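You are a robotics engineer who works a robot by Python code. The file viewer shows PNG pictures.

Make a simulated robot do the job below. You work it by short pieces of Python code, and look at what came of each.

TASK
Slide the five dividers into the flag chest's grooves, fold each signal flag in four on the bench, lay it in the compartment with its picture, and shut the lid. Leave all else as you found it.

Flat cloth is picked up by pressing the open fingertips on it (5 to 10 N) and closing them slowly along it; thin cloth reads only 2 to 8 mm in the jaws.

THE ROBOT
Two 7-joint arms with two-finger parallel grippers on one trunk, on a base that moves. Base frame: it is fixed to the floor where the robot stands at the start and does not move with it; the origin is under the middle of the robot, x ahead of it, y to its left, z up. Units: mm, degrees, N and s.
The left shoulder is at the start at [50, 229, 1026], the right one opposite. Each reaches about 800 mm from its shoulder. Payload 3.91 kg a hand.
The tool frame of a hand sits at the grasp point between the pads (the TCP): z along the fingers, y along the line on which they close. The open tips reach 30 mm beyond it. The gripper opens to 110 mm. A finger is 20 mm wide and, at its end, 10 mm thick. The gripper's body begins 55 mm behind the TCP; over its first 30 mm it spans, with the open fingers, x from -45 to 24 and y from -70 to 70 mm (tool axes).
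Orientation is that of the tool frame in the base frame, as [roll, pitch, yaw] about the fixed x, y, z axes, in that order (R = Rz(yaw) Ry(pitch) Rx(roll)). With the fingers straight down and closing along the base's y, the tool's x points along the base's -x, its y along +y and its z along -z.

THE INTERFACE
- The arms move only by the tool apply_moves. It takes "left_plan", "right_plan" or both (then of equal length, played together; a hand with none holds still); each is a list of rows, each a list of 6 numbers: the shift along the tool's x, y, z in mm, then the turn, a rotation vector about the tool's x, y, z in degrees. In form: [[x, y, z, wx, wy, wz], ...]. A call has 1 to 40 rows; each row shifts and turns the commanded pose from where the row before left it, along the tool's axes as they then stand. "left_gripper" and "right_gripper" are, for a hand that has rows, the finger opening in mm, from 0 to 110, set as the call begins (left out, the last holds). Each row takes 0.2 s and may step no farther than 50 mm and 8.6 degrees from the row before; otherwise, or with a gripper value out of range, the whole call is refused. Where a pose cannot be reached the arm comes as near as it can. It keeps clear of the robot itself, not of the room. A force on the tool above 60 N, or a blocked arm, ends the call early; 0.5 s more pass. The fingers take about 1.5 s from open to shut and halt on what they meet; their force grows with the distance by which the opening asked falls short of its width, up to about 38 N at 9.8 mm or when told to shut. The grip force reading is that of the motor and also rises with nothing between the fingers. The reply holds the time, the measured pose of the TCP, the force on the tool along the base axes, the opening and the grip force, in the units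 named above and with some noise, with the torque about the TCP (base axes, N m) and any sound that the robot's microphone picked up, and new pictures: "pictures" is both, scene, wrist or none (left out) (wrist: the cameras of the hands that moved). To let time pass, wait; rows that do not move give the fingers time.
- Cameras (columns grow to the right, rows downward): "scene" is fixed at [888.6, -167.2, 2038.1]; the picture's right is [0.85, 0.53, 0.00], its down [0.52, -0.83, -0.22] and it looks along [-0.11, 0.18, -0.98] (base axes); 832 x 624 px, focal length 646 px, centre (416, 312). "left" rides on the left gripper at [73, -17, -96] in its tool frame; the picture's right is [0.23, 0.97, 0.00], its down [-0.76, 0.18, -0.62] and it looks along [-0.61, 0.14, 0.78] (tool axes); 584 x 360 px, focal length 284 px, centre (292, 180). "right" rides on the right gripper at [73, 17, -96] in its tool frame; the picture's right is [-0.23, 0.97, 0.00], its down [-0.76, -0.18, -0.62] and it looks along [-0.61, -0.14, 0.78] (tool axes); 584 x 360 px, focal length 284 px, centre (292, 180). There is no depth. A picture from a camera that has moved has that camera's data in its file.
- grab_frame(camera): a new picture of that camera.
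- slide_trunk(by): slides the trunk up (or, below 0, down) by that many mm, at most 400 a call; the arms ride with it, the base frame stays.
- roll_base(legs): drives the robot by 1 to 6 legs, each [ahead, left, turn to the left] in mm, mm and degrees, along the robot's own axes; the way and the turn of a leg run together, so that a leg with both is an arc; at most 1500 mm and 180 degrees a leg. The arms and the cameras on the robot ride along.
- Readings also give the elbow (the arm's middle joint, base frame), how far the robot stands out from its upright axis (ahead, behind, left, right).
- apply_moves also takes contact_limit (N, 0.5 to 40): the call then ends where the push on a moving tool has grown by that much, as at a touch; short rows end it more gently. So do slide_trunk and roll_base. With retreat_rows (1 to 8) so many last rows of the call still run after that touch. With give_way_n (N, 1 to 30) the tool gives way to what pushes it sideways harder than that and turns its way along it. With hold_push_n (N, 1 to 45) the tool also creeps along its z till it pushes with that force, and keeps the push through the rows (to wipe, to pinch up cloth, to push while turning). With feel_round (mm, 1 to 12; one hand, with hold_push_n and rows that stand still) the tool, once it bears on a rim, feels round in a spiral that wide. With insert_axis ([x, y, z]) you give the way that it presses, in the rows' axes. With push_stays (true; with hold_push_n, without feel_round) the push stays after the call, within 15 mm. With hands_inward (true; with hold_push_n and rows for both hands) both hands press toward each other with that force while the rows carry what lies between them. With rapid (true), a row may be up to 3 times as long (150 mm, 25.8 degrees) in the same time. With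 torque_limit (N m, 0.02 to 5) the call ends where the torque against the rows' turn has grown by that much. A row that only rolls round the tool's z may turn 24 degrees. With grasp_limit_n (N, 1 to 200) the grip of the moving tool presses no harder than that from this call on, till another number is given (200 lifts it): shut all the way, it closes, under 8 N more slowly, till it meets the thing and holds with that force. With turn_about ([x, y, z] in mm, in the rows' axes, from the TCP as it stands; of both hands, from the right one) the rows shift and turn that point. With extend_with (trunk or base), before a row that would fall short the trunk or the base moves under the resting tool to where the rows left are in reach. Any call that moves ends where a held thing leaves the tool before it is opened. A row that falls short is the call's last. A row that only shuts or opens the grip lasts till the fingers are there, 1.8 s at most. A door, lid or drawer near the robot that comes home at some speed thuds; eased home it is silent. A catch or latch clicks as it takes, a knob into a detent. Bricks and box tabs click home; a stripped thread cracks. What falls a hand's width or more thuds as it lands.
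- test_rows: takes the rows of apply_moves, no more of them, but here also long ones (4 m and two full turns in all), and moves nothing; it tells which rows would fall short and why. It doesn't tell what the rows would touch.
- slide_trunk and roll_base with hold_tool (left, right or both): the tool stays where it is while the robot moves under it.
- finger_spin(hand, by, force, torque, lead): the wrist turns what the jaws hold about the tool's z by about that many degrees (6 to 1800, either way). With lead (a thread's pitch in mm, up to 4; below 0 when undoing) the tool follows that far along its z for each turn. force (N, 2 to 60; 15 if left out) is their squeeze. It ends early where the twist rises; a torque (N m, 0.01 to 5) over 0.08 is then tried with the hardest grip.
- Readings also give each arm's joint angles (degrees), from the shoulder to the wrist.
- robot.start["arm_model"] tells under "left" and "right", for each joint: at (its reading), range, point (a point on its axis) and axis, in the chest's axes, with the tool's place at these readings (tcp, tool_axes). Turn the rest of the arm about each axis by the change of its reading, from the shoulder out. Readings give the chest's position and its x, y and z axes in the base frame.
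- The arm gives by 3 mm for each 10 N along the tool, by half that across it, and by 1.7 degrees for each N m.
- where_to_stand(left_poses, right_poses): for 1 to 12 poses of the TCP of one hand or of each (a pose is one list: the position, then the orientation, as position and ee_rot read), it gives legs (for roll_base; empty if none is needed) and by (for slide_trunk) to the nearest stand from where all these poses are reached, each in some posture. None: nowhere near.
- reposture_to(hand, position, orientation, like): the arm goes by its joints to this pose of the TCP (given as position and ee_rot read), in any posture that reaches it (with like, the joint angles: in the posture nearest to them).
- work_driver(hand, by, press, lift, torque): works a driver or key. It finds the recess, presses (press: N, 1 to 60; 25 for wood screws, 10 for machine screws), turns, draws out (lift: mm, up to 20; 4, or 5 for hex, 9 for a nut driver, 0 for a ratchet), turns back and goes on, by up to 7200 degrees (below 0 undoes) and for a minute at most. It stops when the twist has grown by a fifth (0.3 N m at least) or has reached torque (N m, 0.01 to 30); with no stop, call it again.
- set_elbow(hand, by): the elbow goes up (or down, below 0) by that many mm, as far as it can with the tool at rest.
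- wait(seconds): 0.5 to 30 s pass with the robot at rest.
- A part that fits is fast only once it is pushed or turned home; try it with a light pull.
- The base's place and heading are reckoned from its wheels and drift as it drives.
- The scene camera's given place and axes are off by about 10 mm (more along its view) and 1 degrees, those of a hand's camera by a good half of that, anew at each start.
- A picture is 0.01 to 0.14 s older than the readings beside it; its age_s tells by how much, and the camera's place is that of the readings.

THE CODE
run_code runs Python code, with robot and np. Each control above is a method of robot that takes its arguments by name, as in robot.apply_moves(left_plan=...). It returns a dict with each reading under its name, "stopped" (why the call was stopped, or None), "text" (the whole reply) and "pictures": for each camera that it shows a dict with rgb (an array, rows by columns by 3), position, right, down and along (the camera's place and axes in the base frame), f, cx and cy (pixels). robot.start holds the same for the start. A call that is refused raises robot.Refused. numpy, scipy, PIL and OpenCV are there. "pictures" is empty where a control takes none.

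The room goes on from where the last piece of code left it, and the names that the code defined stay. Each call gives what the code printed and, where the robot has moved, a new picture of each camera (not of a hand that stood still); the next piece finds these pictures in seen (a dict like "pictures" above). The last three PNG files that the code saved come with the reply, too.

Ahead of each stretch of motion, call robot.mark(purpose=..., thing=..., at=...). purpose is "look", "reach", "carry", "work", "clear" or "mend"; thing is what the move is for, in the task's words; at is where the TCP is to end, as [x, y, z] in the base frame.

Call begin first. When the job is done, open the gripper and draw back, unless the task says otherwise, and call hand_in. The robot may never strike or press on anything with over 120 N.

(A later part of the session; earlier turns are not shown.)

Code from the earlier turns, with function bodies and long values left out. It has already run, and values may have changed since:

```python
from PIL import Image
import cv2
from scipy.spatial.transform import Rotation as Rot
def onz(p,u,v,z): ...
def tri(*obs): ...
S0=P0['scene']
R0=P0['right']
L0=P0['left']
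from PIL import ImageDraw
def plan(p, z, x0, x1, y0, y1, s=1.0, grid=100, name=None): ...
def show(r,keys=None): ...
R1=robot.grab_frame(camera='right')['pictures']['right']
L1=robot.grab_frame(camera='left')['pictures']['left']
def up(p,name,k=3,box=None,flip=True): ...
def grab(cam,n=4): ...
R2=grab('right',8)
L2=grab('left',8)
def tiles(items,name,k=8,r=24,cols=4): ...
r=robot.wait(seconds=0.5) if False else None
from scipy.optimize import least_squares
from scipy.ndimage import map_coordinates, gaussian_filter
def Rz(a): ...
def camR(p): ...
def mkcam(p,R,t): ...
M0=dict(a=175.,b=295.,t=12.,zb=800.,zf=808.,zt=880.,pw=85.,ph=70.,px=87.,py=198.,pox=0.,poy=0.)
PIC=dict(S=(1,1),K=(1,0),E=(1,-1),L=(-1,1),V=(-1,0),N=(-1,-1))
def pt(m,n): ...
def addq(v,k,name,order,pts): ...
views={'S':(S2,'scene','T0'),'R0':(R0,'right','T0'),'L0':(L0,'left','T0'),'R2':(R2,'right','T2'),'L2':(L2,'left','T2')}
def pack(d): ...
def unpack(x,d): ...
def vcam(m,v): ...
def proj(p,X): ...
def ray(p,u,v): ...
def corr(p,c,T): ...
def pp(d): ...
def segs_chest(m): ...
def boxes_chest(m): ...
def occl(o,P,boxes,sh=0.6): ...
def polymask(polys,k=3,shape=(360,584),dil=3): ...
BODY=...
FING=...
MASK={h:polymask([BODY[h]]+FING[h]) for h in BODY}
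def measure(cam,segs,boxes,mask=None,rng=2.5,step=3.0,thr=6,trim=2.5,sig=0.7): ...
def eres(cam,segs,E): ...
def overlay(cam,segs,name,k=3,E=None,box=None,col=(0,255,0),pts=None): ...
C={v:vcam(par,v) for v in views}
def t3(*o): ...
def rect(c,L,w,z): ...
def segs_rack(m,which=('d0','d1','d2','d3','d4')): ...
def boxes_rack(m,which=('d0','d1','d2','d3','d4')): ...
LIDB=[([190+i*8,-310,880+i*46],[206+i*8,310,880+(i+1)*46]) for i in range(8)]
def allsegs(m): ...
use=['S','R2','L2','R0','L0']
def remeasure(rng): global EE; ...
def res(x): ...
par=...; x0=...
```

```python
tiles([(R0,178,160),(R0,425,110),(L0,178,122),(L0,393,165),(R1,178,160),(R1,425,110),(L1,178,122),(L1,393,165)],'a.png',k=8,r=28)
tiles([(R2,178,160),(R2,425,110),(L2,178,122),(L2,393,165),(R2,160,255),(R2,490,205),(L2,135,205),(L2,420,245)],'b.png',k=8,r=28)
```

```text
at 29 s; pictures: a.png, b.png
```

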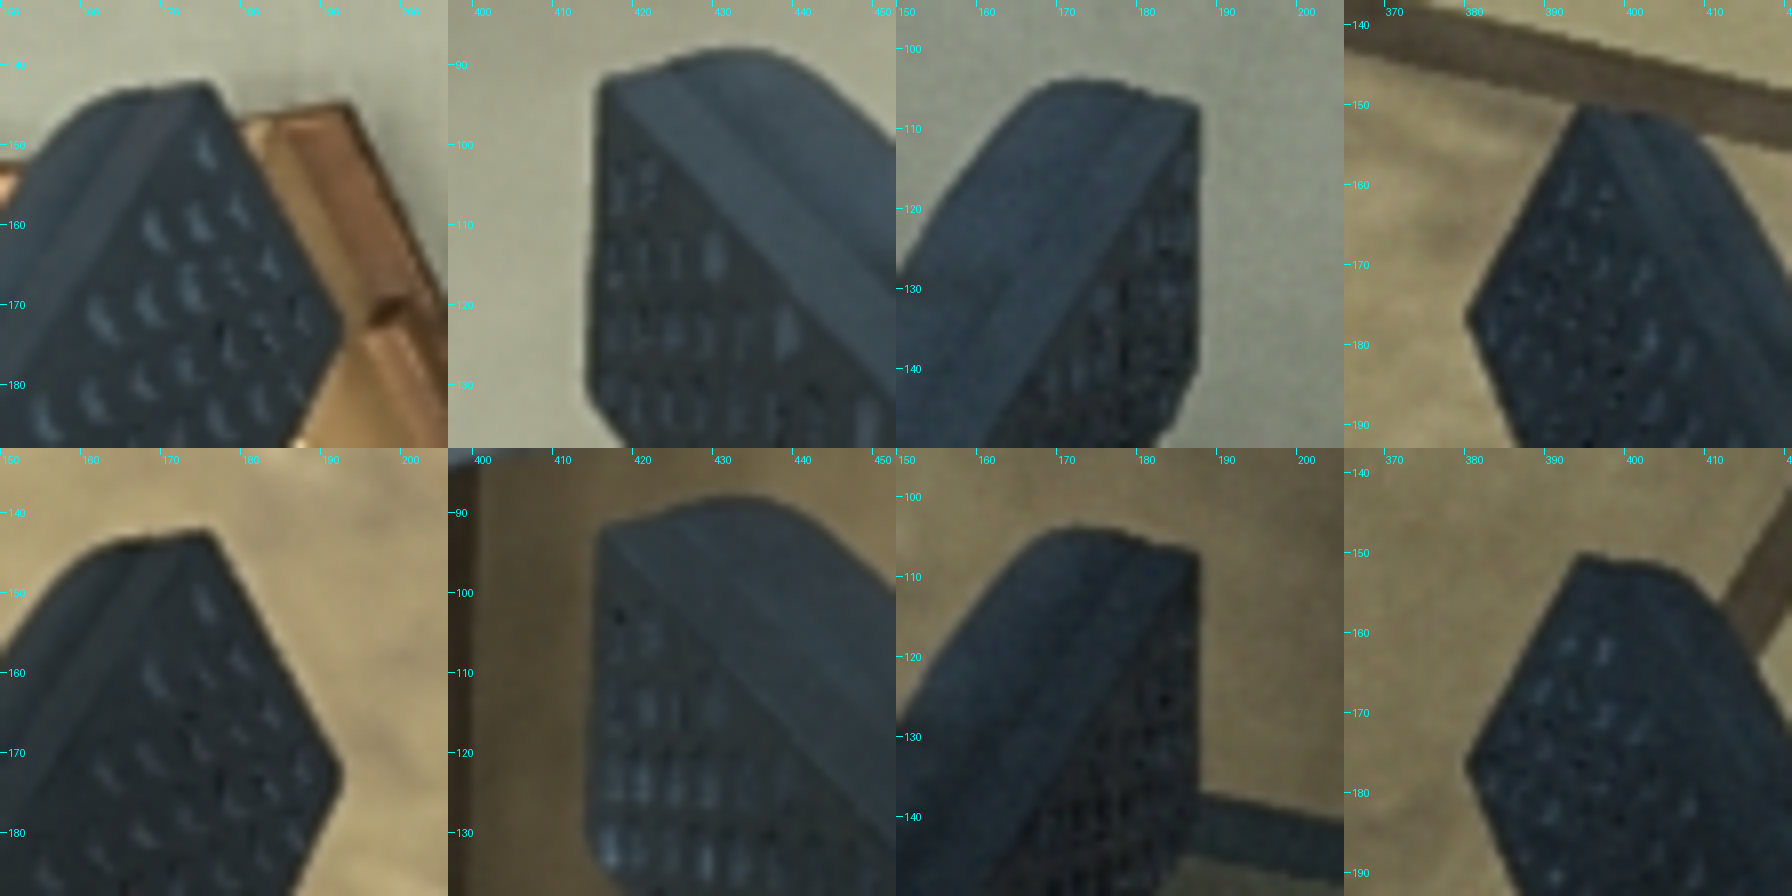

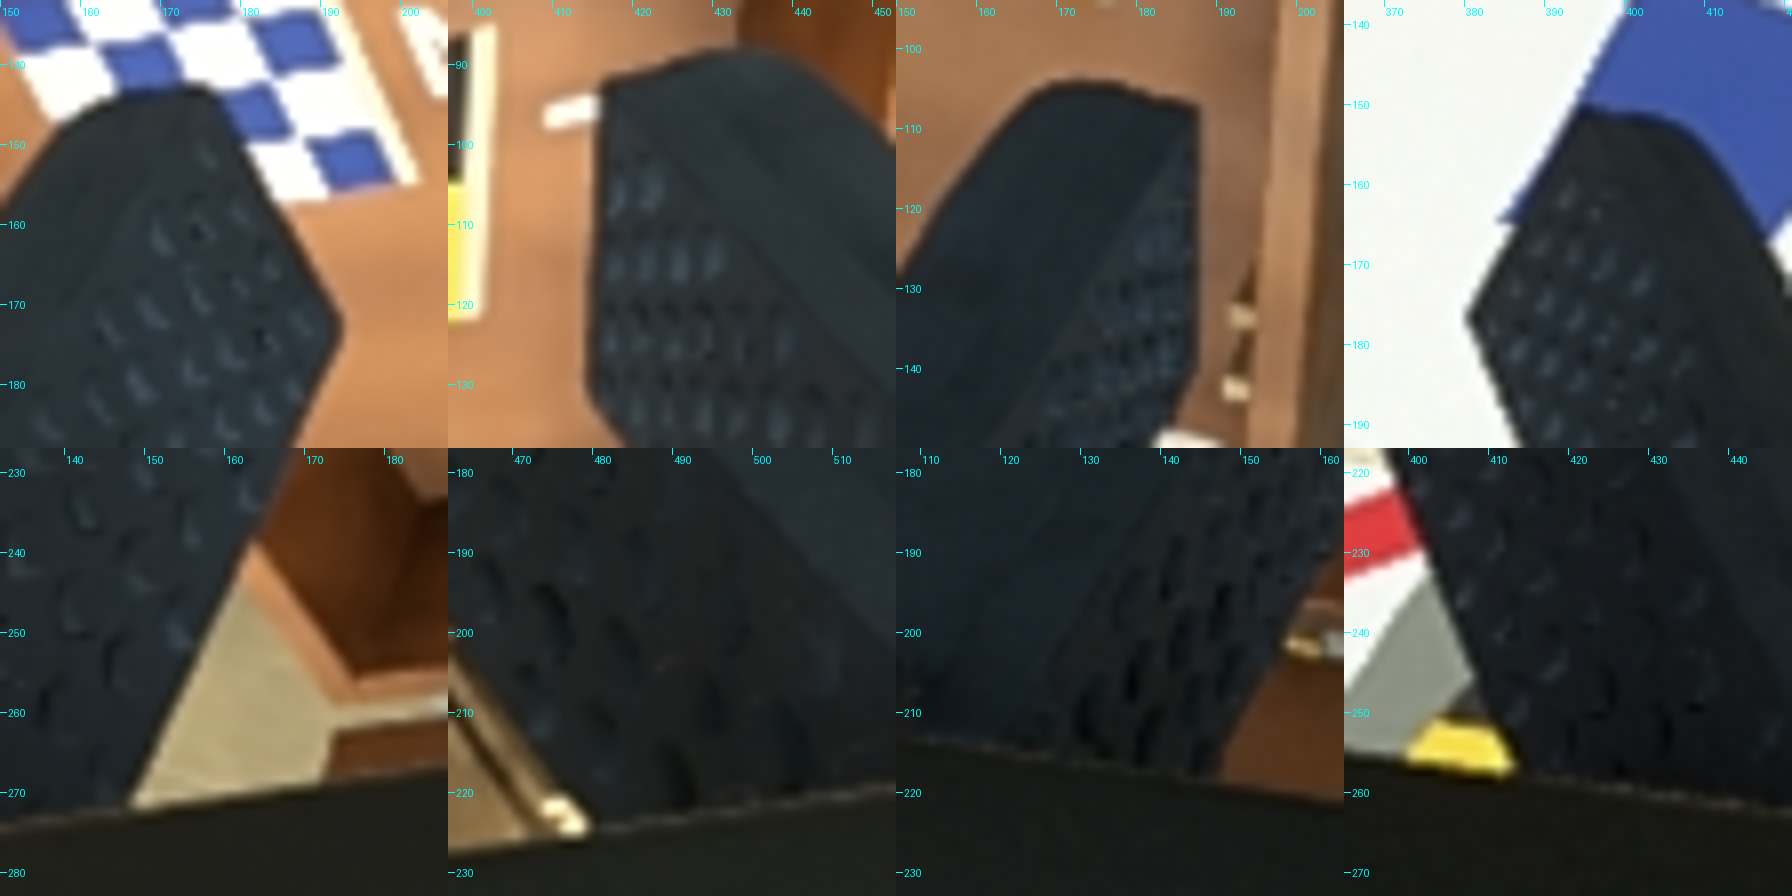

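```python
def Rrpy(e): return Rot.from_euler('xyz',e,degrees=True).as_matrix()
NOM={}
for h,p in (('left',L0),('right',R0)):
    Rt=Rrpy(robot.start[h+'_ee_rot']);t=np.array(robot.start[h+'_position'])
    NOM[h]=mkcam(p,Rt.T@camR(p),Rt.T@(p['position']-t));print(h,NOM[h]['position'],camR(NOM[h]).T)
FP={'right':dict(tip=[((10,-1),(176.3,141.8)),((-10,-1),(193.2,172.7)),((10,1),(415.8,91.4)),((-10,1),(414.0,131.3))],
      line=[((-10,-1),(148.3,271.8)),((-10,1),(479.6,224.8)),((10,1),(452,132.8)),((10,-1),(150,179))],scr=np.array([(93,975),(389,940),(1267,833),(1703,778)])/3),
    'left':dict(tip=[((10,-1),(188.0,106.9)),((-10,-1),(187.9,139.7)),((10,1),(394.3,149.7)),((-10,1),(379.8,176.5))],
      line=[((-10,-1),(147.3,217.9)),((-10,1),(413.5,257.6)),((10,-1),(161.5,149.5))],scr=np.array([(350,735),(644,773),(1248,852),(1462,879)])/3)}
def fres(m):
    r=[];g=m['g']
    for h in FP:
        c=corr(NOM[h],m[h],(0,0,0))
        for (x,sg),q in FP[h]['tip']: r+=list((proj(c,[x*g[4]/10,sg*g[5],g[6]])-q)/.4)
        for (x,sg),q in FP[h]['line']:
            a=proj(c,[x*g[4]/10,sg*g[5],g[6]]);b=proj(c,[x*g[4]/10,sg*g[5],-20]);d=(b-a)/np.linalg.norm(b-a);e=q-a;r.append((d[0]*e[1]-d[1]*e[0])/.6)
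        for y,q in zip([-g[3],-g[2],g[2],g[3]],FP[h]['scr']): r+=list((proj(c,[g[0],y,g[1]])-q)/.6)
    r+=[(g[4]-10)/.3,(g[5]-55.1)/.2,(g[6]-30)/.3]
    return np.array(r)
fp=dict(left=np.zeros(8),right=np.zeros(8),g=np.array([24,-60,22,40,10,55.1,30.]))
for fs in (0.01,2):
    def rs(x):
        m=unpack(x,fp);return np.concatenate([fres(m)]+[m[h]/[.6,.6,.6,4,4,8,fs,fs] for h in FP])
    s=least_squares(rs,pack(fp));pp(unpack(s.x,fp));print(s.fun)
    if fs<1: fp0=unpack(s.x,fp)
```

```text
left [ 72.75 -17.15 -95.52] [[ 0.23  0.97 -0.  ]
 [-0.76  0.18 -0.62]
 [-0.61  0.14  0.78]]
right [ 71.97  17.23 -95.02] [[-0.23  0.97  0.  ]
 [-0.76 -0.18 -0.62]
 [-0.61 -0.14  0.78]]
{'left': [-0.21, 0.59, 0.26, -2.23, -1.28, -9.01, -0.0, 0.0], 'right': [0.41, 0.26, -0.35, -1.47, 1.41, 10.29, 0.0, -0.0], 'g': [22.85, -62.79, 24.96, 45.31, 9.61, 55.13, 30.0]}
[-1.2  -1.1  -0.15  0.53 -1.    0.5  -0.81 -0.49 -0.57 -0.99  1.2   3.03  1.01 -0.2  -0.58 -0.52 -1.22 -0.2   1.59  0.61  0.47  0.05 -0.19  0.95  0.76 -0.2
  0.42 -0.06 -1.19 -0.33 -0.94  0.88  0.19 -0.64  0.04  0.74 -0.2  -0.73  0.01 -1.32  0.15 -0.    0.68  0.43 -0.58 -0.37  0.35  1.29  0.05 -0.   -0.35  0.99
  0.43 -0.56 -0.32 -1.13 -0.02  0.01]
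{'left': [-0.09, 0.58, 0.28, -2.16, -0.89, -10.11, 0.52, 0.42], 'right': [0.59, 0.27, -0.38, -1.55, 1.81, 9.16, 1.11, -0.16], 'g': [22.97, -63.38, 24.98, 45.38, 9.6, 55.13, 30.0]}
[-1.39 -1.3  -0.6   0.66 -0.47  0.55  0.04 -0.4  -0.61 -0.95  1.14  3.    0.83  0.02 -0.37 -0.29 -1.01 -0.25  1.01  0.28  0.79  0.1   0.04  0.87  0.12 -0.52
 -0.01 -0.34 -0.98 -0.56 -0.6   0.66  0.12 -0.65 -0.11  0.54 -0.14 -0.14  0.4  -1.32  0.13  0.01  0.98  0.45 -0.63 -0.39  0.45  1.15  0.55 -0.08 -0.16  0.96
  0.46 -0.54 -0.22 -1.26  0.26  0.21]
at 29 s; pictures: none, as the robot has not moved
```

```python
rr=robot.grab_frame(camera='left');print([k for k in rr.keys()])
for h,p in (('left',L2),('right',R2)):
    Rt=Rrpy(r[h+'_ee_rot']) if r else None
par.update(M0);par.update(a=171.2,b=296,t=11.4,zb=795,zf=807,zt=876,pw=84.5,ph=70.6,px=88,py=201,scene=np.array([0,-.5,.2,0,0,-5,0,-3.]),left=fp0['left'].copy(),right=fp0['right'].copy(),g=fp0['g'].copy(),
  d0=np.array([103.,403.5,0.2]),d1=np.array([-89.,469,0]),d2=np.array([-89.,535,0]),d3=np.array([104.,470,0]),d4=np.array([104.,535,0]),Ll=590.,Ls=165.,dw=9.,zd=866.,zr=800.,
  T0=np.array([949.,-57.6,181.6]),T2=np.array([949.8,14.5,186.03]),eleft=np.zeros(6),eright=np.zeros(6))
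par.pop('T1',None)
def vcam(m,v):
    p,c,T=views[v]
    if c!='scene':
        e=m['e'+c];R=camR(p);p=mkcam(p,R@Rot.from_rotvec(np.radians(e[:3])).as_matrix(),p['position']+R@e[3:])
    return corr(p,m[c],m[T])
def dend(m,k,s):
    L=m['Ll'] if k=='d0' else m['Ls'];c=m[k];return Rz(c[2])@np.array([s*L/2,0,0])+np.array([c[0],c[1],m['zd']])
ENDS=[('R2','d0',-1,1615,85),('L2','d0',-1,808,157),('S','d0',1,161.3*2,497.3*2),('R2','d1',-1,1742,107),('L2','d1',-1,911,227),('R2','d1',1,1632,412),('L2','d1',1,844,460),
('L2','d2',-1,1017,258),('L2','d2',1,935,480),('L2','d3',-1,833,491),('L2','d3',1,788,647),('S','d3',1,471,1207),('L2','d4',-1,920,511),('R2','d4',-1,1735,433),('L2','d4',1,864,660)]
def res(x):
    m=unpack(x,par);sg=allsegs(m);C={v:vcam(m,v) for v in use};r=[eres(C[v],sg,EE[v])/0.3 for v in use]
    e=np.concatenate(r);e=np.sign(e)*np.sqrt(np.log1p(e*e))*0.35
    r=[e,fres(m),m['scene']/[.7,.7,.7,7,7,15,.5,3]]+[m[h]/[.6,.6,.6,4,4,8,.3,.3] for h in FP]+[m['e'+h]/[.25,.25,.25,2.5,2.5,2.5] for h in FP]
    r+=[(proj(C[v],dend(m,k,s))-np.array([u,w])/(2 if v=='S' else 3))/.6 for v,k,s,u,w in ENDS]
    return np.concatenate(r)
for rng in (3,2,1.5):
    remeasure(rng);x0=pack(par)
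    s=least_squares(res,x0,max_nfev=25);par=unpack(s.x,par)
    print({v:(len(EE[v]),round(float(np.median(np.abs(eres(vcam(par,v),allsegs(par),EE[v])))),3)) for v in use})
pp(par)
C={v:vcam(par,v) for v in use}
def t1(*o): return tri(*[(C[v],u,w) for v,u,w in o])
print('rail back -Y',t1(('S',430.1,328.1),('R2',250,243.9)),t1(('S',423.8,337.4),('R2',259.3,243)))
print('rail back +Y',t1(('S',368.2,420),('R2',335.9,233)),t1(('S',361.8,429.5),('R2',345.1,232)))
print('rail front -Y',t1(('S',587,430.2),('R2',193.7,113.4)),t1(('S',580.9,440.1),('R2',206.2,111.1)))
print('rail front +Y',t1(('S',527.8,528.3),('R2',315.5,90.9),('L2',60,13.3)),t1(('S',521.3,539.2),('R2',329.3,88.3),('L2',76,17.4)))
print('rail left',t1(('S',376.3,571.3),('L2',192.4,142.6)),t1(('S',386.4,578.4),('L2',193.2,133.4)))
print('rail right',onz(C['S'],554,294,par['zt']-8),onz(C['S'],563.9,300,par['zt']-8))
```

```text
['stopped', 'text', 'taken', 'pictures']
{'S': (1293, 0.196), 'R2': (859, 0.217), 'L2': (859, 0.166), 'R0': (193, 0.179), 'L0': (83, 0.228)}
{'S': (1271, 0.207), 'R2': (975, 0.172), 'L2': (911, 0.127), 'R0': (201, 0.139), 'L0': (87, 0.256)}
{'S': (1275, 0.205), 'R2': (973, 0.177), 'L2': (909, 0.12), 'R0': (202, 0.144), 'L0': (87, 0.278)}
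{'a': 170.59, 'b': 296.59, 't': 11.31, 'zb': 793.55, 'zf': 806.55, 'zt': 876.92, 'pw': 84.98, 'ph': 70.59, 'px': 87.77, 'py': 200.76, 'pox': 0.48, 'poy': -0.09, 'scene': [0.23, -0.66, -0.11, 1.66, 6.39, 1.72, -0.56, -1.31], 'right': [0.37, 0.25, -0.31, -1.43, 1.28, 10.38, -0.02, -0.11], 'left': [-0.3, 0.63, 0.22, -2.33, -1.49, -8.77, -0.28, 0.08], 'T0': [948.39, -60.21, 181.44], 'T2': [950.04, 14.35, 185.9], 'hs': -0.07, 'd0': [100.37, 403.29, 0.04], 'd1': [-90.82, 468.04, 1.01], 'd2': [-90.73, 533.98, 0.3], 'd3': [99.54, 468.86, 0.45], 'd4': [99.69, 534.08, 0.04], 'Ll': 589.58, 'Ls': 163.12, 'dw': 9.17, 'zd': 868.59, 'rk': [103.45, 470.8, -0.04], 'rl': 583.96, 'rw': 176.15, 'zr': 796.81, 'bf': -240.81, 'br': -346.77, 'bs': -0.56, 'g': [22.85, -62.68, 24.99, 45.36, 9.6, 55.14, 29.99], 'eleft': [-0.14, 0.23, -0.15, -0.11, -1.14, -0.97], 'eright': [0.13, 0.12, 0.49, 1.16, 0.57, 0.24]}
rail back -Y (array([ 168.24, -111.28,  870.72]), [0.3, 0.3]) (array([168.37, -89.49, 871.36]), [0.4, 0.4])
rail back +Y (array([168.16,  90.21, 870.53]), [0.3, 0.3]) (array([168.09, 110.63, 871.06]), [0.1, 0.1])
rail front -Y (array([-166.43, -110.71,  872.59]), [0.1, 0.1]) (array([-166.24,  -89.69,  871.96]), [0.2, 0.2])
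rail front +Y (array([-166.14,   89.65,  871.83]), [0.3, 0.3, 0.3]) (array([-166.3 ,  111.15,  871.5 ]), [0.3, 0.4, 0.3])
rail left (array([ 11.06, 292.41, 871.65]), [0.7, 0.7]) (array([ -9.76, 292.45, 870.46]), [0.7, 0.7])
rail right [  11.39 -293.69  868.92] [  -9.94 -293.99  868.92]
at 29 s; pictures: none, as the robot has not moved
```

```python
Sb=corr(S0,par['scene'],(0,0,0))
def ony(p,u,v,y):
    o,d=ray(p,u,v);return o+d*(y-o[1])/d[1]
print('keel',ony(Sb,155/2,205/2,0),ony(Sb,230/2,275/2,0),ony(Sb,280/2,320/2,0))
Image.fromarray(S0['rgb']).crop((0,0,330,340)).resize((1320,1360),Image.BICUBIC).save('a.png')
AM=robot.start['arm_model']
def fk(h,q):
    m=AM[h];R=np.eye(3);t=np.zeros(3);pts=[];axs=[]
    for i in range(7):
        a=np.array(m['axis'][i]);a=a/np.linalg.norm(a);p=np.array(m['point'][i])
        pts.append(R@p+t);axs.append(R@a)
        th=np.radians(q[i]-m['at'][i]);K=np.array([[0,-a[2],a[1]],[a[2],0,-a[0]],[-a[1],a[0],0]])
        Ri=np.eye(3)+np.sin(th)*K+(1-np.cos(th))*K@K
        t=R@(p-Ri@p)+t;R=R@Ri
    return R@np.array(m['tcp'])+t,R@np.array(m['tool_axes']).T,np.array(pts),np.array(axs)
for h in AM:
    P=np.array(AM[h]['point']);print(h,np.linalg.norm(P[3]-P[1]),np.linalg.norm(P[5]-P[3]),np.linalg.norm(np.array(AM[h]['tcp'])-P[5]))
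def toW(X,T): return Rz(T[2])@np.asarray(X,float)+np.array([T[0],T[1],0])
print('robot in W',toW([1546.7,-413.7,0],par['T2']),176.7+par['T2'][2]-360,toW([1547.4,-412.4,1025.8],par['T2']))
print('lid',[ony(C['S'],u,v,y) for u,v,y in [(460.5,122.5,-308),(179,514.5,308),(185,518,308),(479,236,-308)]])
```

```text
keel [ 132.18    0.   1116.63] [ 151.23    0.   1019.52] [170.43   0.   952.94]
left 310.6481289175906 300.6803119593965 189.9022380068229
right 310.65229759330606 300.68046161997285 190.0053157151136
robot in W [-630.99  266.84    0.  ] 2.600868901561057 [-631.56  265.48 1025.8 ]
lid [array([ 253.64, -308.  , 1240.52]), array([ 256.37,  308.  , 1237.08]), array([ 248.66,  308.  , 1233.9 ]), array([ 187.95, -308.  ,  882.32])]
at 29 s; pictures: a.png
```

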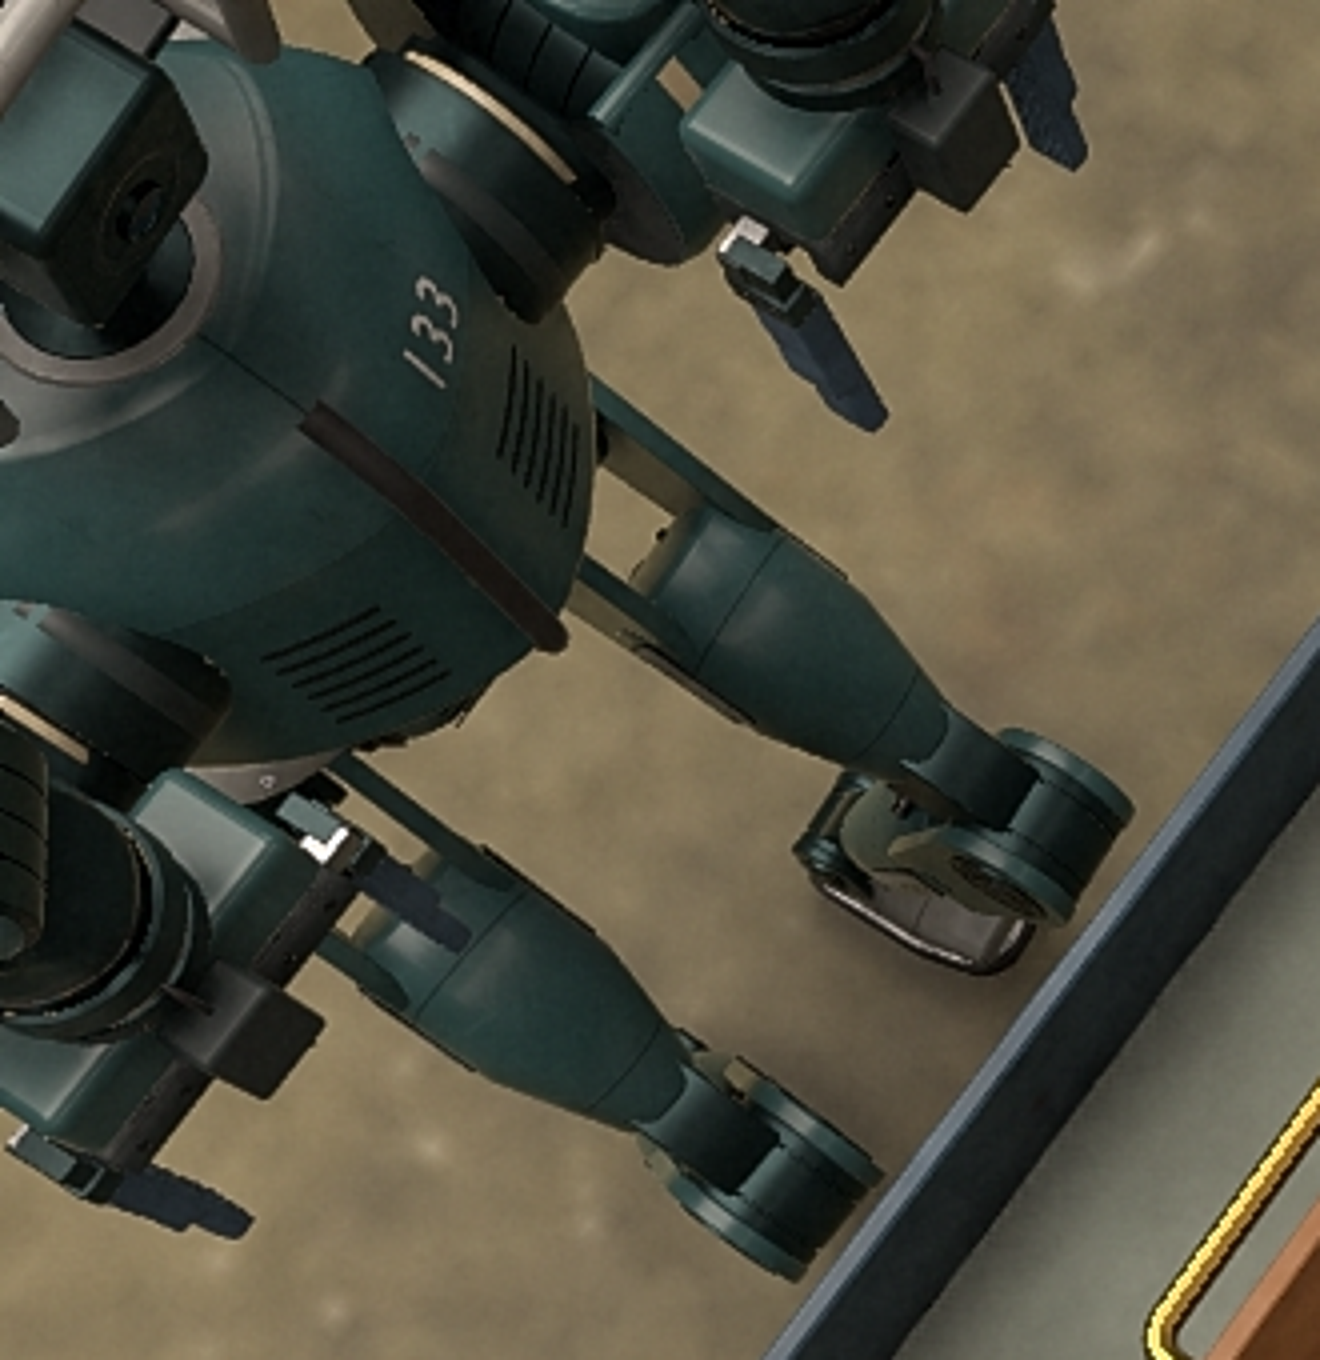

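```python
from scipy.spatial.transform import Slerp, RotationSpline
from scipy.interpolate import CubicSpline, PchipInterpolator
def H(R,t):
    M=np.eye(4);M[:3,:3]=R;M[:3,3]=t;return M
inv=np.linalg.inv
def HT(T): return H(Rz(T[2]),[T[0],T[1],0])
RD=np.array([[-1.,0,0],[0,1,0],[0,0,-1]])
def Ry(a): return Rot.from_euler('y',a,degrees=True).as_matrix()
def Rx(a): return Rot.from_euler('x',a,degrees=True).as_matrix()
def PW(x,y,z,yaw=0,tilt=0,roll=0):
    # tilt>0: fingers point forward (away from camera side); roll about the hand's forward axis
    return H(Rz(yaw)@Ry(-tilt)@Rx(roll)@RD,[x,y,z])
def desc(M):
    e=Rot.from_matrix(M[:3,:3]@RD.T).as_euler('ZYX',degrees=True);return np.round([*M[:3,3],e[0],-e[1],e[2]],2)
ST={}
def upd(r):
    for k,v in r.items():
        if k not in('pictures',): ST[k]=v
    return r
def told(h): return H(Rrpy(ST[h+'_ee_rot']),ST[h+'_position'])
def torows(M0,Ms):
    rows=[]
    for M in Ms:
        d=inv(M0)@M;rows.append([*map(float,d[:3,3]),*map(float,np.degrees(Rot.from_matrix(d[:3,:3]).as_rotvec()))]);M0=M
    return rows
def dense(Ms,n=400):
    P=np.array([M[:3,3] for M in Ms]);Rr=Rot.from_matrix([M[:3,:3] for M in Ms])
    d=np.sqrt(np.linalg.norm(np.diff(P,axis=0),axis=1)**2+(4*np.degrees((Rr[:-1].inv()*Rr[1:]).magnitude()))**2)+1e-3
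    s=np.r_[0,np.cumsum(d)];u=np.linspace(0,s[-1],n)
    if len(Ms)==2: pos=P[0]+(P[1]-P[0])*(u/s[-1])[:,None];rot=Slerp(s,Rr)(np.clip(u,0,s[-1]))
    else:
        pos=PchipInterpolator(s,P)(u)
        mid=Rr[len(Rr)//2];rv=(mid.inv()*Rr).as_rotvec();rot=mid*Rot.from_rotvec(PchipInterpolator(s,rv)(u))
    return pos,rot
def path(Ms,v=36,w=7.5,n=None,ease=True):
    pos,rot=dense(Ms)
    c=np.r_[0,np.cumsum(np.maximum(np.linalg.norm(np.diff(pos,axis=0),axis=1)/v,np.degrees((rot[:-1].inv()*rot[1:]).magnitude())/w)+1e-9)]
    if n is None: n=max(1,int(np.ceil(c[-1]+(1.3 if ease and c[-1]>1 else 0))))
    wt=np.ones(n)
    if ease and n>=3:
        wt[0]=.55;wt[-1]=.45
        if n>=6: wt[-2]=.8;wt[1]=.9
    f=np.cumsum(wt)/wt.sum()*c[-1];idx=np.interp(f,c,np.arange(len(c)))
    P=np.stack([np.interp(idx,np.arange(len(c)),pos[:,k]) for k in range(3)],1);Rr=Slerp(np.arange(len(c)),rot)(idx)
    return [H(Rr[i].as_matrix(),P[i]) for i in range(n)]
upd(r) if r else None
print(ST.keys())
```

```text
dict_keys([])
at 29 s; pictures: none, as the robot has not moved
```

```python
r=upd(robot.wait(seconds=0.5));print(r['text'])
def chestH(): return H(np.array(ST['chest axes']).T,ST['chest position'])
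def virt(X,Y,hd,z): return H(Rz(hd),[X,Y,z])@inv(H(Rz(np.degrees(np.arctan2(ST['chest axes'][0][1],ST['chest axes'][0][0]))),ST['chest position']))
def vtest(h,Ms,stand):
    B=inv(virt(*stand));t=robot.test_rows(**{h+'_plan':torows(told(h),[B@M for M in Ms])});return t
st=(-450,-10,0,1110)
for name,Ms in dict(long=[PW(100,403,980),PW(100,403,860),PW(100,403,950),PW(50,302,950,45),PW(0,0,950,90),PW(0,0,865,90)],
   d4=[PW(100,534,950,0,10),PW(100,534,860,0,10),PW(100,534,950,0,10),PW(88,-100,950,0,10),PW(88,-100,865,0,10)],
   d1=[PW(-90,468,950),PW(-90,468,860),PW(-90,468,950),PW(-88,-100,950),PW(-88,-100,865)]).items():
    t=vtest('left',Ms,st);print(name,t['text'])
print(t.keys())
```

```text
t: 29.9
left_position: [1148.3, -528.7, 1258.9]
left_ee_rot: [-179.9, -0.2, -4.0]
left_wrist_force: [0.1, 0.0, -0.2]
left_mean force: [-0.03, 0.13, -0.15]
left_wrist_torque: [-0.01, 0.01, -0.01]
left_gripper_width: 110.2
left_gripper_force: 0.1
left_joint angles: [158.6, 14.1, -127.8, 59.0, -28.0, 115.4, -144.2]
left_elbow: [1356.7, -689.7, 1304.9]
right_position: [1204.2, -181.7, 1216.6]
right_ee_rot: [-179.7, -0.3, -3.6]
right_wrist_force: [0.1, 0.0, 0.3]
right_mean force: [-0.07, -0.03, 0.04]
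right_wrist_torque: [0.01, 0.01, -0.01]
right_gripper_width: 110.2
right_gripper_force: 0.0
right_joint angles: [164.1, 30.3, -127.9, 80.8, -33.4, 110.6, -141.1]
right_elbow: [1435.0, -31.9, 1287.0]
trunk travel left (down, up): [-246.0, 257.0]
robot x, y, heading: [1546.7, -413.9, 176.7]
stands out: [440.0, 300.0, 360.0, 450.0]
chest position: [1547.4, -412.7, 1025.8]
chest axes: [[-0.9979, 0.065, 0.0], [-0.065, -0.9979, 0.0], [0.0, 0.0, 1.0]]
long every row is in reach
d4 left hand would fall short: row 1, 2, 3, 4 (row 1: joint 7 at its end (1 is at the shoulder); short by 93.0 mm and 2.0 degrees; another posture of the arm reaches the last pose; with extend_with the robot looks for a place from which the rows are in reach)
d1 every row is in reach
dict_keys(['stopped', 'text', 'every row is in reach', 'pictures'])
at 30 s; pictures: scene
```

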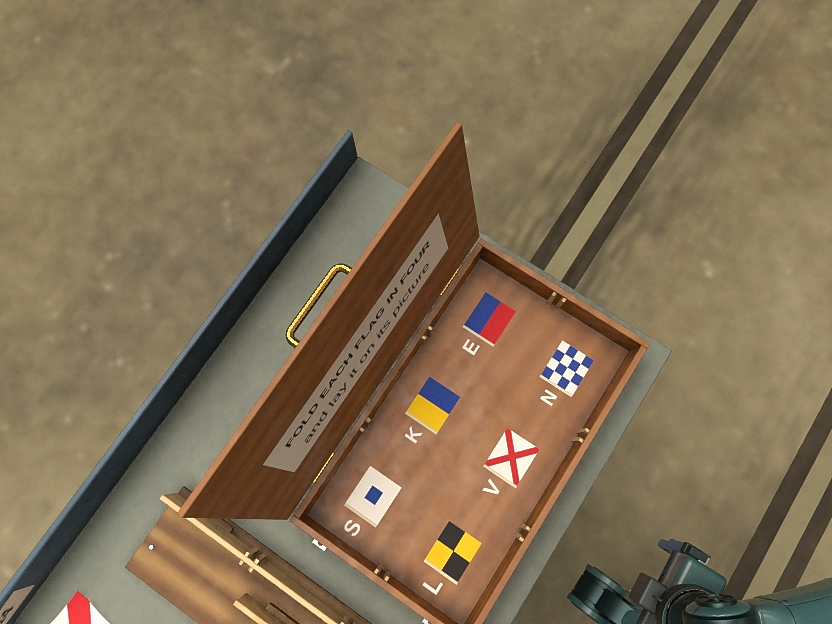

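```python
RNG={h:np.array(AM[h]['range']) for h in AM}
def ik(h,M,q0,qref=None,it=60):
    q=np.array(q0,float);lo,hi=RNG[h].T
    for k in range(it):
        p,R,P,A=fk(h,q)
        e=np.r_[M[:3,3]-p,200*Rot.from_matrix(M[:3,:3]@R.T).as_rotvec()]
        J=np.vstack([np.cross(A,p-P).T,200*A.T])
        Ji=J.T@np.linalg.inv(J@J.T+25*np.eye(6));dq=np.degrees(Ji@e)
        if qref is not None and k<it-15: dq+=(np.eye(7)-Ji@J)@(qref(q)-q)*.2
        q=np.clip(q+np.clip(dq,-12,12),lo,hi)
    p,R,P,A=fk(h,q)
    return q,np.linalg.norm(M[:3,3]-p)+200*Rot.from_matrix(M[:3,:3]@R.T).magnitude(),P[3]
def allik(h,M):
    # analytic-ish sweep over the elbow swivel; M in chest frame
    out=[];q0=np.array(AM[h]['at'],float)
    for q3 in (-140,-120,-100,-80,-60,-40,-20):
        q=np.array([70,30,q3,60,-20,80,-140.])
        q,e,el=ik(h,M,q,qref=lambda q:np.r_[q[:2],q3,q[3:]],it=90)
        out.append((q,e,el))
    return out
np.set_printoptions(precision=0,suppress=True)
Ci=inv(H(np.eye(3),[-450,-10,1110]))
for M in [PW(100,534,950,0,0),PW(100,534,860,0,10),PW(100,403,860),PW(88,-100,950,0,10),PW(-90,534,860)]:
    print(desc(M))
    for q,e,el in allik('left',Ci@M): print('  ',q,round(e),el)
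```

```text
[100. 534. 950.   0.  -0.   0.]
   [ 101.   49. -110.   37.  -76.   88. -172.] 77 [264. 452.  33.]
   [  98.   50. -103.   37.  -82.   90. -172.] 76 [263. 453.  26.]
   [  95.   50.  -95.   37.  -87.   92. -172.] 75 [263. 454.  18.]
   [  92.   50.  -86.   37.  -93.   94. -172.] 75 [264. 454.   9.]
   [  89.   50.  -79.   37.  -99.   96. -172.] 76 [265. 454.   1.]
   [170.   3. -35.   2.  54. 115. 172.] 1486 [ 88. 234. 308.]
   [ 170.  -13.  -52.    2.  -93.  115. -172.] 1073 [ 90. 142. 295.]
[100. 534. 860.   0.  10.   0.]
   [  93.   58. -110.   52.  -76.   67. -172.] 59 [230. 482.   1.]
   [  89.   59. -103.   52.  -80.   69. -172.] 57 [228. 484.  -8.]
   [  84.   59.  -93.   52.  -86.   72. -172.] 56 [225. 485. -19.]
   [  79.   59.  -83.   52.  -92.   75. -172.] 56 [224. 484. -33.]
   [  73.   58.  -72.   52.  -98.   77. -172.] 56 [223. 483. -46.]
   [  69.   57.  -63.   52. -103.   80. -172.] 58 [223. 481. -57.]
   [  66.   56.  -57.   52. -106.   82. -172.] 60 [224. 478. -65.]
[100. 403. 860.   0.  -0.   0.]
   [ 109.   44. -140.   65.  -60.   65. -172.] 0 [275. 434.  60.]
   [  99.   49. -120.   65.  -74.   72. -168.] 0 [265. 452.  26.]
   [  89.   52. -100.   65.  -86.   80. -167.] 0 [258. 460.  -8.]
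   [  78.   52.  -80.   65.  -97.   87. -167.] 0 [254. 460. -41.]
   [  67.   49.  -60.   65. -109.   94. -169.] 0 [252. 452. -76.]
   [  58.   44.  -41.   65. -121.  101. -172.] 1 [ 254.  436. -109.]
   [  56.   42.  -35.   65. -127.  104. -172.] 7 [ 256.  427. -121.]
[  88. -100.  950.    0.   10.    0.]
   [ 119.  -19. -140.   56.  -37.   61. -128.] 0 [310. 115. 127.]
   [ 110.  -12. -120.   56.  -63.   70. -119.] 0 [336. 149.  93.]
   [  99.   -8. -100.   56.  -85.   81. -116.] 0 [351. 168.  45.]
   [  88.   -8.  -80.   56. -106.   93. -117.] 0 [354. 168.  -8.]
   [  77.  -12.  -60.   56. -129.  103. -123.] 0 [345. 150. -57.]
   [  68.  -19.  -41.   56. -153.  110. -132.] 0 [324. 117. -95.]
   [  65.  -23.  -33.   56. -164.  112. -137.] 0 [ 312.   99. -105.]
[-90. 534. 860.   0.  -0.   0.]
   [ 130.   91. -140.   94.  -92.   80. -172.] 18 [ 64. 539.  -8.]
   [ 110.   91. -120.   94.  -91.   80. -172.] 18 [ 64. 539.  -5.]
   [  89.   91. -100.   94.  -91.   79. -172.] 18 [ 65. 539.  -4.]
   [  69.   91.  -80.   94.  -90.   79. -172.] 18 [ 65. 539.  -2.]
   [  49.   91.  -60.   94.  -90.   79. -172.] 17 [ 65. 539.  -0.]
   [  28.   91.  -40.   94.  -90.   78. -172.] 18 [ 66. 539.   3.]
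   [   7.   93.  -20.   94.  -88.   76. -172.] 18 [ 68. 539.  10.]
at 30 s; pictures: none, as the robot has not moved
```

```python
np.set_printoptions(precision=2,suppress=True)
seq=[PW(100,403,980),PW(100,403,860),PW(100,403,950),PW(50,302,950,45),PW(0,0,950,90),PW(0,0,865,90),PW(0,0,950,90),
 PW(100,468,950,180,-15),PW(100,468,860,180,-15),PW(100,468,950,180,-15),PW(88,-100,950,180,-15),PW(88,-100,865,180,-15),PW(88,-100,950,180,-15),
 PW(100,534,950,180,-15),PW(100,534,860,180,-15)]
for z in (1026,1080):
    print(vtest('left',seq,(-452,-10,0,z))['text'])
    print(vtest('left',[PW(0,0,950,90),PW(-90,534,950,180,-15),PW(-90,534,860,180,-15),PW(-90,534,950,180,-15),PW(-88,-100,950,180,-15),PW(-88,-100,865,180,-15)],(-452,-10,0,z))['text'])
```

```text
every row is in reach
every row is in reach
every row is in reach
every row is in reach
at 30 s; pictures: scene
```

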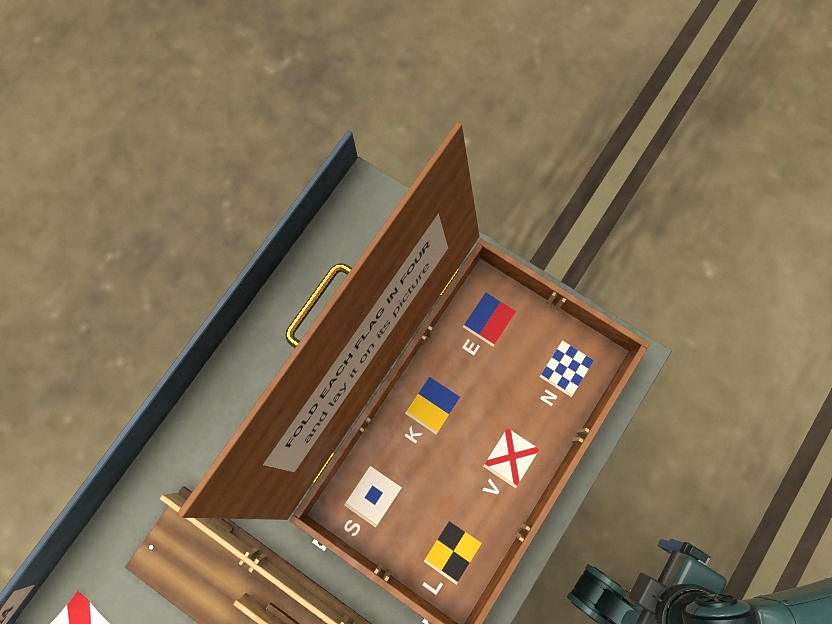

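```python
BW={h:HT(par['T2']) for h in ('left','right')}   # base(odometry) -> W
def baseW(B=None):
    B=BW['right'] if B is None else B
    x,y,a=ST['robot x, y, heading'];M=B@HT((x,y,a));return np.array([M[0,3],M[1,3],np.degrees(np.arctan2(M[1,0],M[0,0]))])
def leg(fr,to):
    da=(to[2]-fr[2]+180)%360-180;d=Rz(-fr[2])@np.array([to[0]-fr[0],to[1]-fr[1],0]);d=Rz(-da/2)@d
    k=1 if abs(da)<1e-3 else np.radians(da/2)/np.sin(np.radians(da/2))
    return [float(d[0]*k),float(d[1]*k),float(da)]
robot.mark(purpose='reach',thing='long divider',at=(inv(BW['left'])@[-60,130,1259,1])[:3].tolist())
l=leg(baseW(),(-455,-5,0));print(l)
r=upd(robot.roll_base(legs=[l]));print(r['text']);print(baseW())
R3=grab('right');L3=grab('left');S3=grab('scene')
```

```text
[169.81060406644673, -275.98970311497453, -2.6008689015610855]
t: 33.0
left_position: [997.2, -214.5, 1259.1]
left_ee_rot: [-179.9, -0.2, -6.7]
left_wrist_force: [0.0, -0.1, -0.1]
left_wrist_torque: [0.0, 0.01, 0.0]
left_gripper_width: 110.2
left_gripper_force: 0.1
left_joint angles: [158.6, 14.1, -127.8, 59.0, -28.0, 115.4, -144.2]
left_elbow: [1197.8, -385.0, 1304.9]
right_position: [1069.3, 129.8, 1217.0]
right_ee_rot: [-179.7, -0.3, -6.3]
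right_wrist_force: [0.0, 0.2, 0.0]
right_wrist_torque: [-0.03, 0.0, 0.0]
right_gripper_width: 110.2
right_gripper_force: 0.0
right_joint angles: [164.1, 30.3, -127.9, 80.8, -33.3, 110.6, -141.1]
right_elbow: [1306.0, 269.0, 1287.0]
trunk travel left (down, up): [-246.0, 257.0]
robot x, y, heading: [1400.0, -117.0, 173.5]
stands out: [440.0, 300.0, 360.0, 450.0]
chest position: [1401.3, -116.7, 1025.8]
chest axes: [[-0.9937, 0.1116, 0.0001], [-0.1116, -0.9937, -0.0004], [0.0, -0.0004, 1.0]]
[-454.57  -13.2    -0.6 ]
at 33 s; pictures: scene, right, left
```

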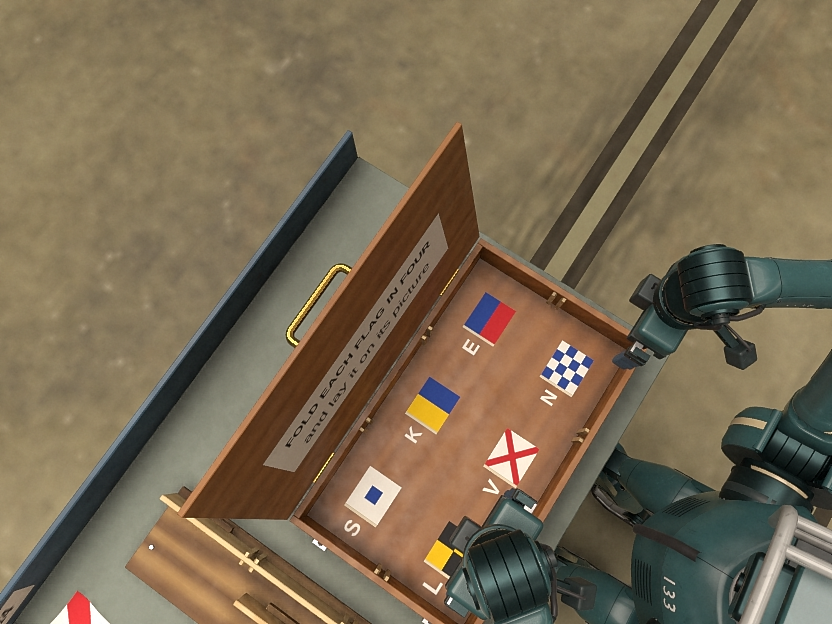

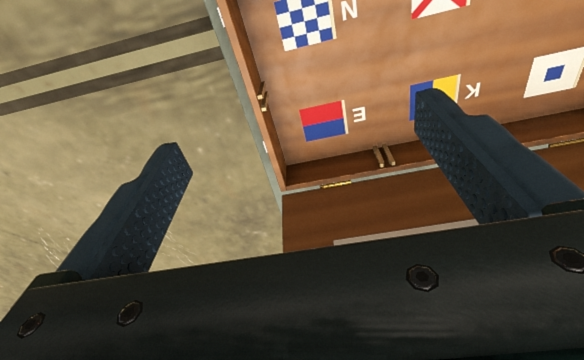

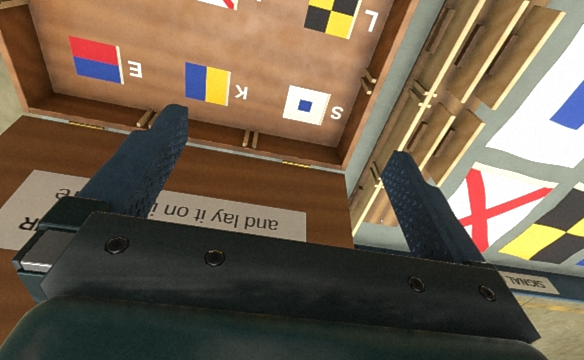

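```python
def camH(p): return H(camR(p),p['position'])
def setcam(p,M): return mkcam(p,M[:3,:3],M[:3,3])
CTc={h:corr(NOM[h],par[h],(0,0,0)) for h in NOM};CT={h:camH(CTc[h]) for h in NOM}
def boxmask(h,lo,hi,mk,M=np.eye(4)):
    g=[np.linspace(lo[i],hi[i],12 if hi[i]-lo[i]>60 else 2) for i in range(3)]
    P=np.array(np.meshgrid(*g)).reshape(3,-1).T;P=P@M[:3,:3].T+M[:3,3];c=CTc[h]
    P=P[(P-c['position'])@c['along']>15]
    if len(P)>2: cv2.fillConvexPoly(mk,cv2.convexHull(np.clip(proj(c,P),-3000,3000).astype(np.int32)),1)
def gmask(h,w,held=None):
    mk=polymask([BODY[h]],dil=0).astype(np.uint8)
    for s in (-1,1):
        a,b=sorted([s*w/2,s*(w/2+11)]);boxmask(h,[-10,a,-10],[10,b,30],mk)
        a,b=sorted([s*w/2,s*(w/2+17)]);boxmask(h,[-10,a,-55],[11,b,3],mk)
        a,b=sorted([s*(w/2-4),s*(w/2+20)]);boxmask(h,[-10,a,-62],[16,b,-47],mk)
    if held is not None: boxmask(h,held[1],held[2],mk,held[0])
    return cv2.dilate(mk,np.ones((7,7),np.uint8))>0
INRACK=['d0','d1','d2','d3','d4'];PLACED=[];HELD={'left':None,'right':None}
def world():
    sg=[segs_chest(par),segs_rack(par,INRACK)];bx=boxes_chest(par)+boxes_rack(par,INRACK)+LIDB
    for c,L in PLACED:
        e=np.abs(Rz(c[2])@[L/2,5,0]);bx.append(([c[0]-e[0],c[1]-e[1],806],[c[0]+e[0],c[1]+e[1],876]))
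    return np.concatenate(sg),bx+EXTRA
EXTRA=[]
def locate(h,p=None,sp=6.,sy=0.8,st=0.35,rngs=(7,4,2,1.5),name=None,set_=True,sg=None,sz=3.):
    if p is None: p=grab(h,3)
    M0=BW[h]@told(h);sg0,bx=world();sg=sg0 if sg is None else sg
    mk=gmask(h,ST[h+'_gripper_width'],HELD[h]);base=dict(CTc[h]);base['rgb']=p['rgb']
    def tool(x): return H(Rot.from_rotvec(np.radians(x[3:])).as_matrix()@M0[:3,:3],M0[:3,3]+x[:3])
    def cam(x): return setcam(base,tool(x)@CT[h])
    x=np.zeros(6);sig=np.array([sp,sp,sz,st,st,sy])
    for rng in rngs:
        E=measure(cam(x),sg,bx,mk,rng=rng,thr=9,step=4)
        def f(x):
            e=eres(cam(x),sg,E)/(0.2*rng);return np.r_[np.sign(e)*np.sqrt(np.log1p(e*e))*0.45,x/sig]
        s=least_squares(f,x,max_nfev=20);x=s.x
    e=eres(cam(x),sg,E);sd=np.sqrt(np.diag(inv(s.jac.T@s.jac)))
    M=tool(x);print(f'locate {h}: n={len(E)} med={np.median(np.abs(e)):.2f} in={np.mean(np.abs(e)<.5):.2f} delta',x,'sd',sd,'pose',desc(M))
    if set_: BW[h]=M@inv(told(h))
    if name: overlay(cam(x),sg,name,E=E,k=2.5)
    return cam(x)
cL3=locate('left',L3,name='a.png',rngs=(9,6,4,2,1.5));cR3=locate('right',R3,name='b.png',rngs=(9,6,4,2,1.5))
print(baseW(BW['left']),baseW(BW['right']))
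```

```text
locate left: n=725 med=0.15 in=0.92 delta [-4.16  5.55 -0.01 -0.02 -0.19  0.43] sd [0.6  0.41 0.24 0.04 0.08 0.04] pose [ -68.09  130.74 1259.09   -0.37   -0.01   -0.12]
locate right: n=425 med=0.21 in=0.85 delta [-2.43  6.37 -0.65  0.26 -0.13 -0.13] sd [1.12 0.68 0.79 0.08 0.16 0.05] pose [-102.68 -218.33 1216.35   -0.53   -0.17   -0.04]
[-453.39  -11.07   -0.17] [-453.75   -0.58   -0.73]
at 33 s; pictures: a.png, b.png
```

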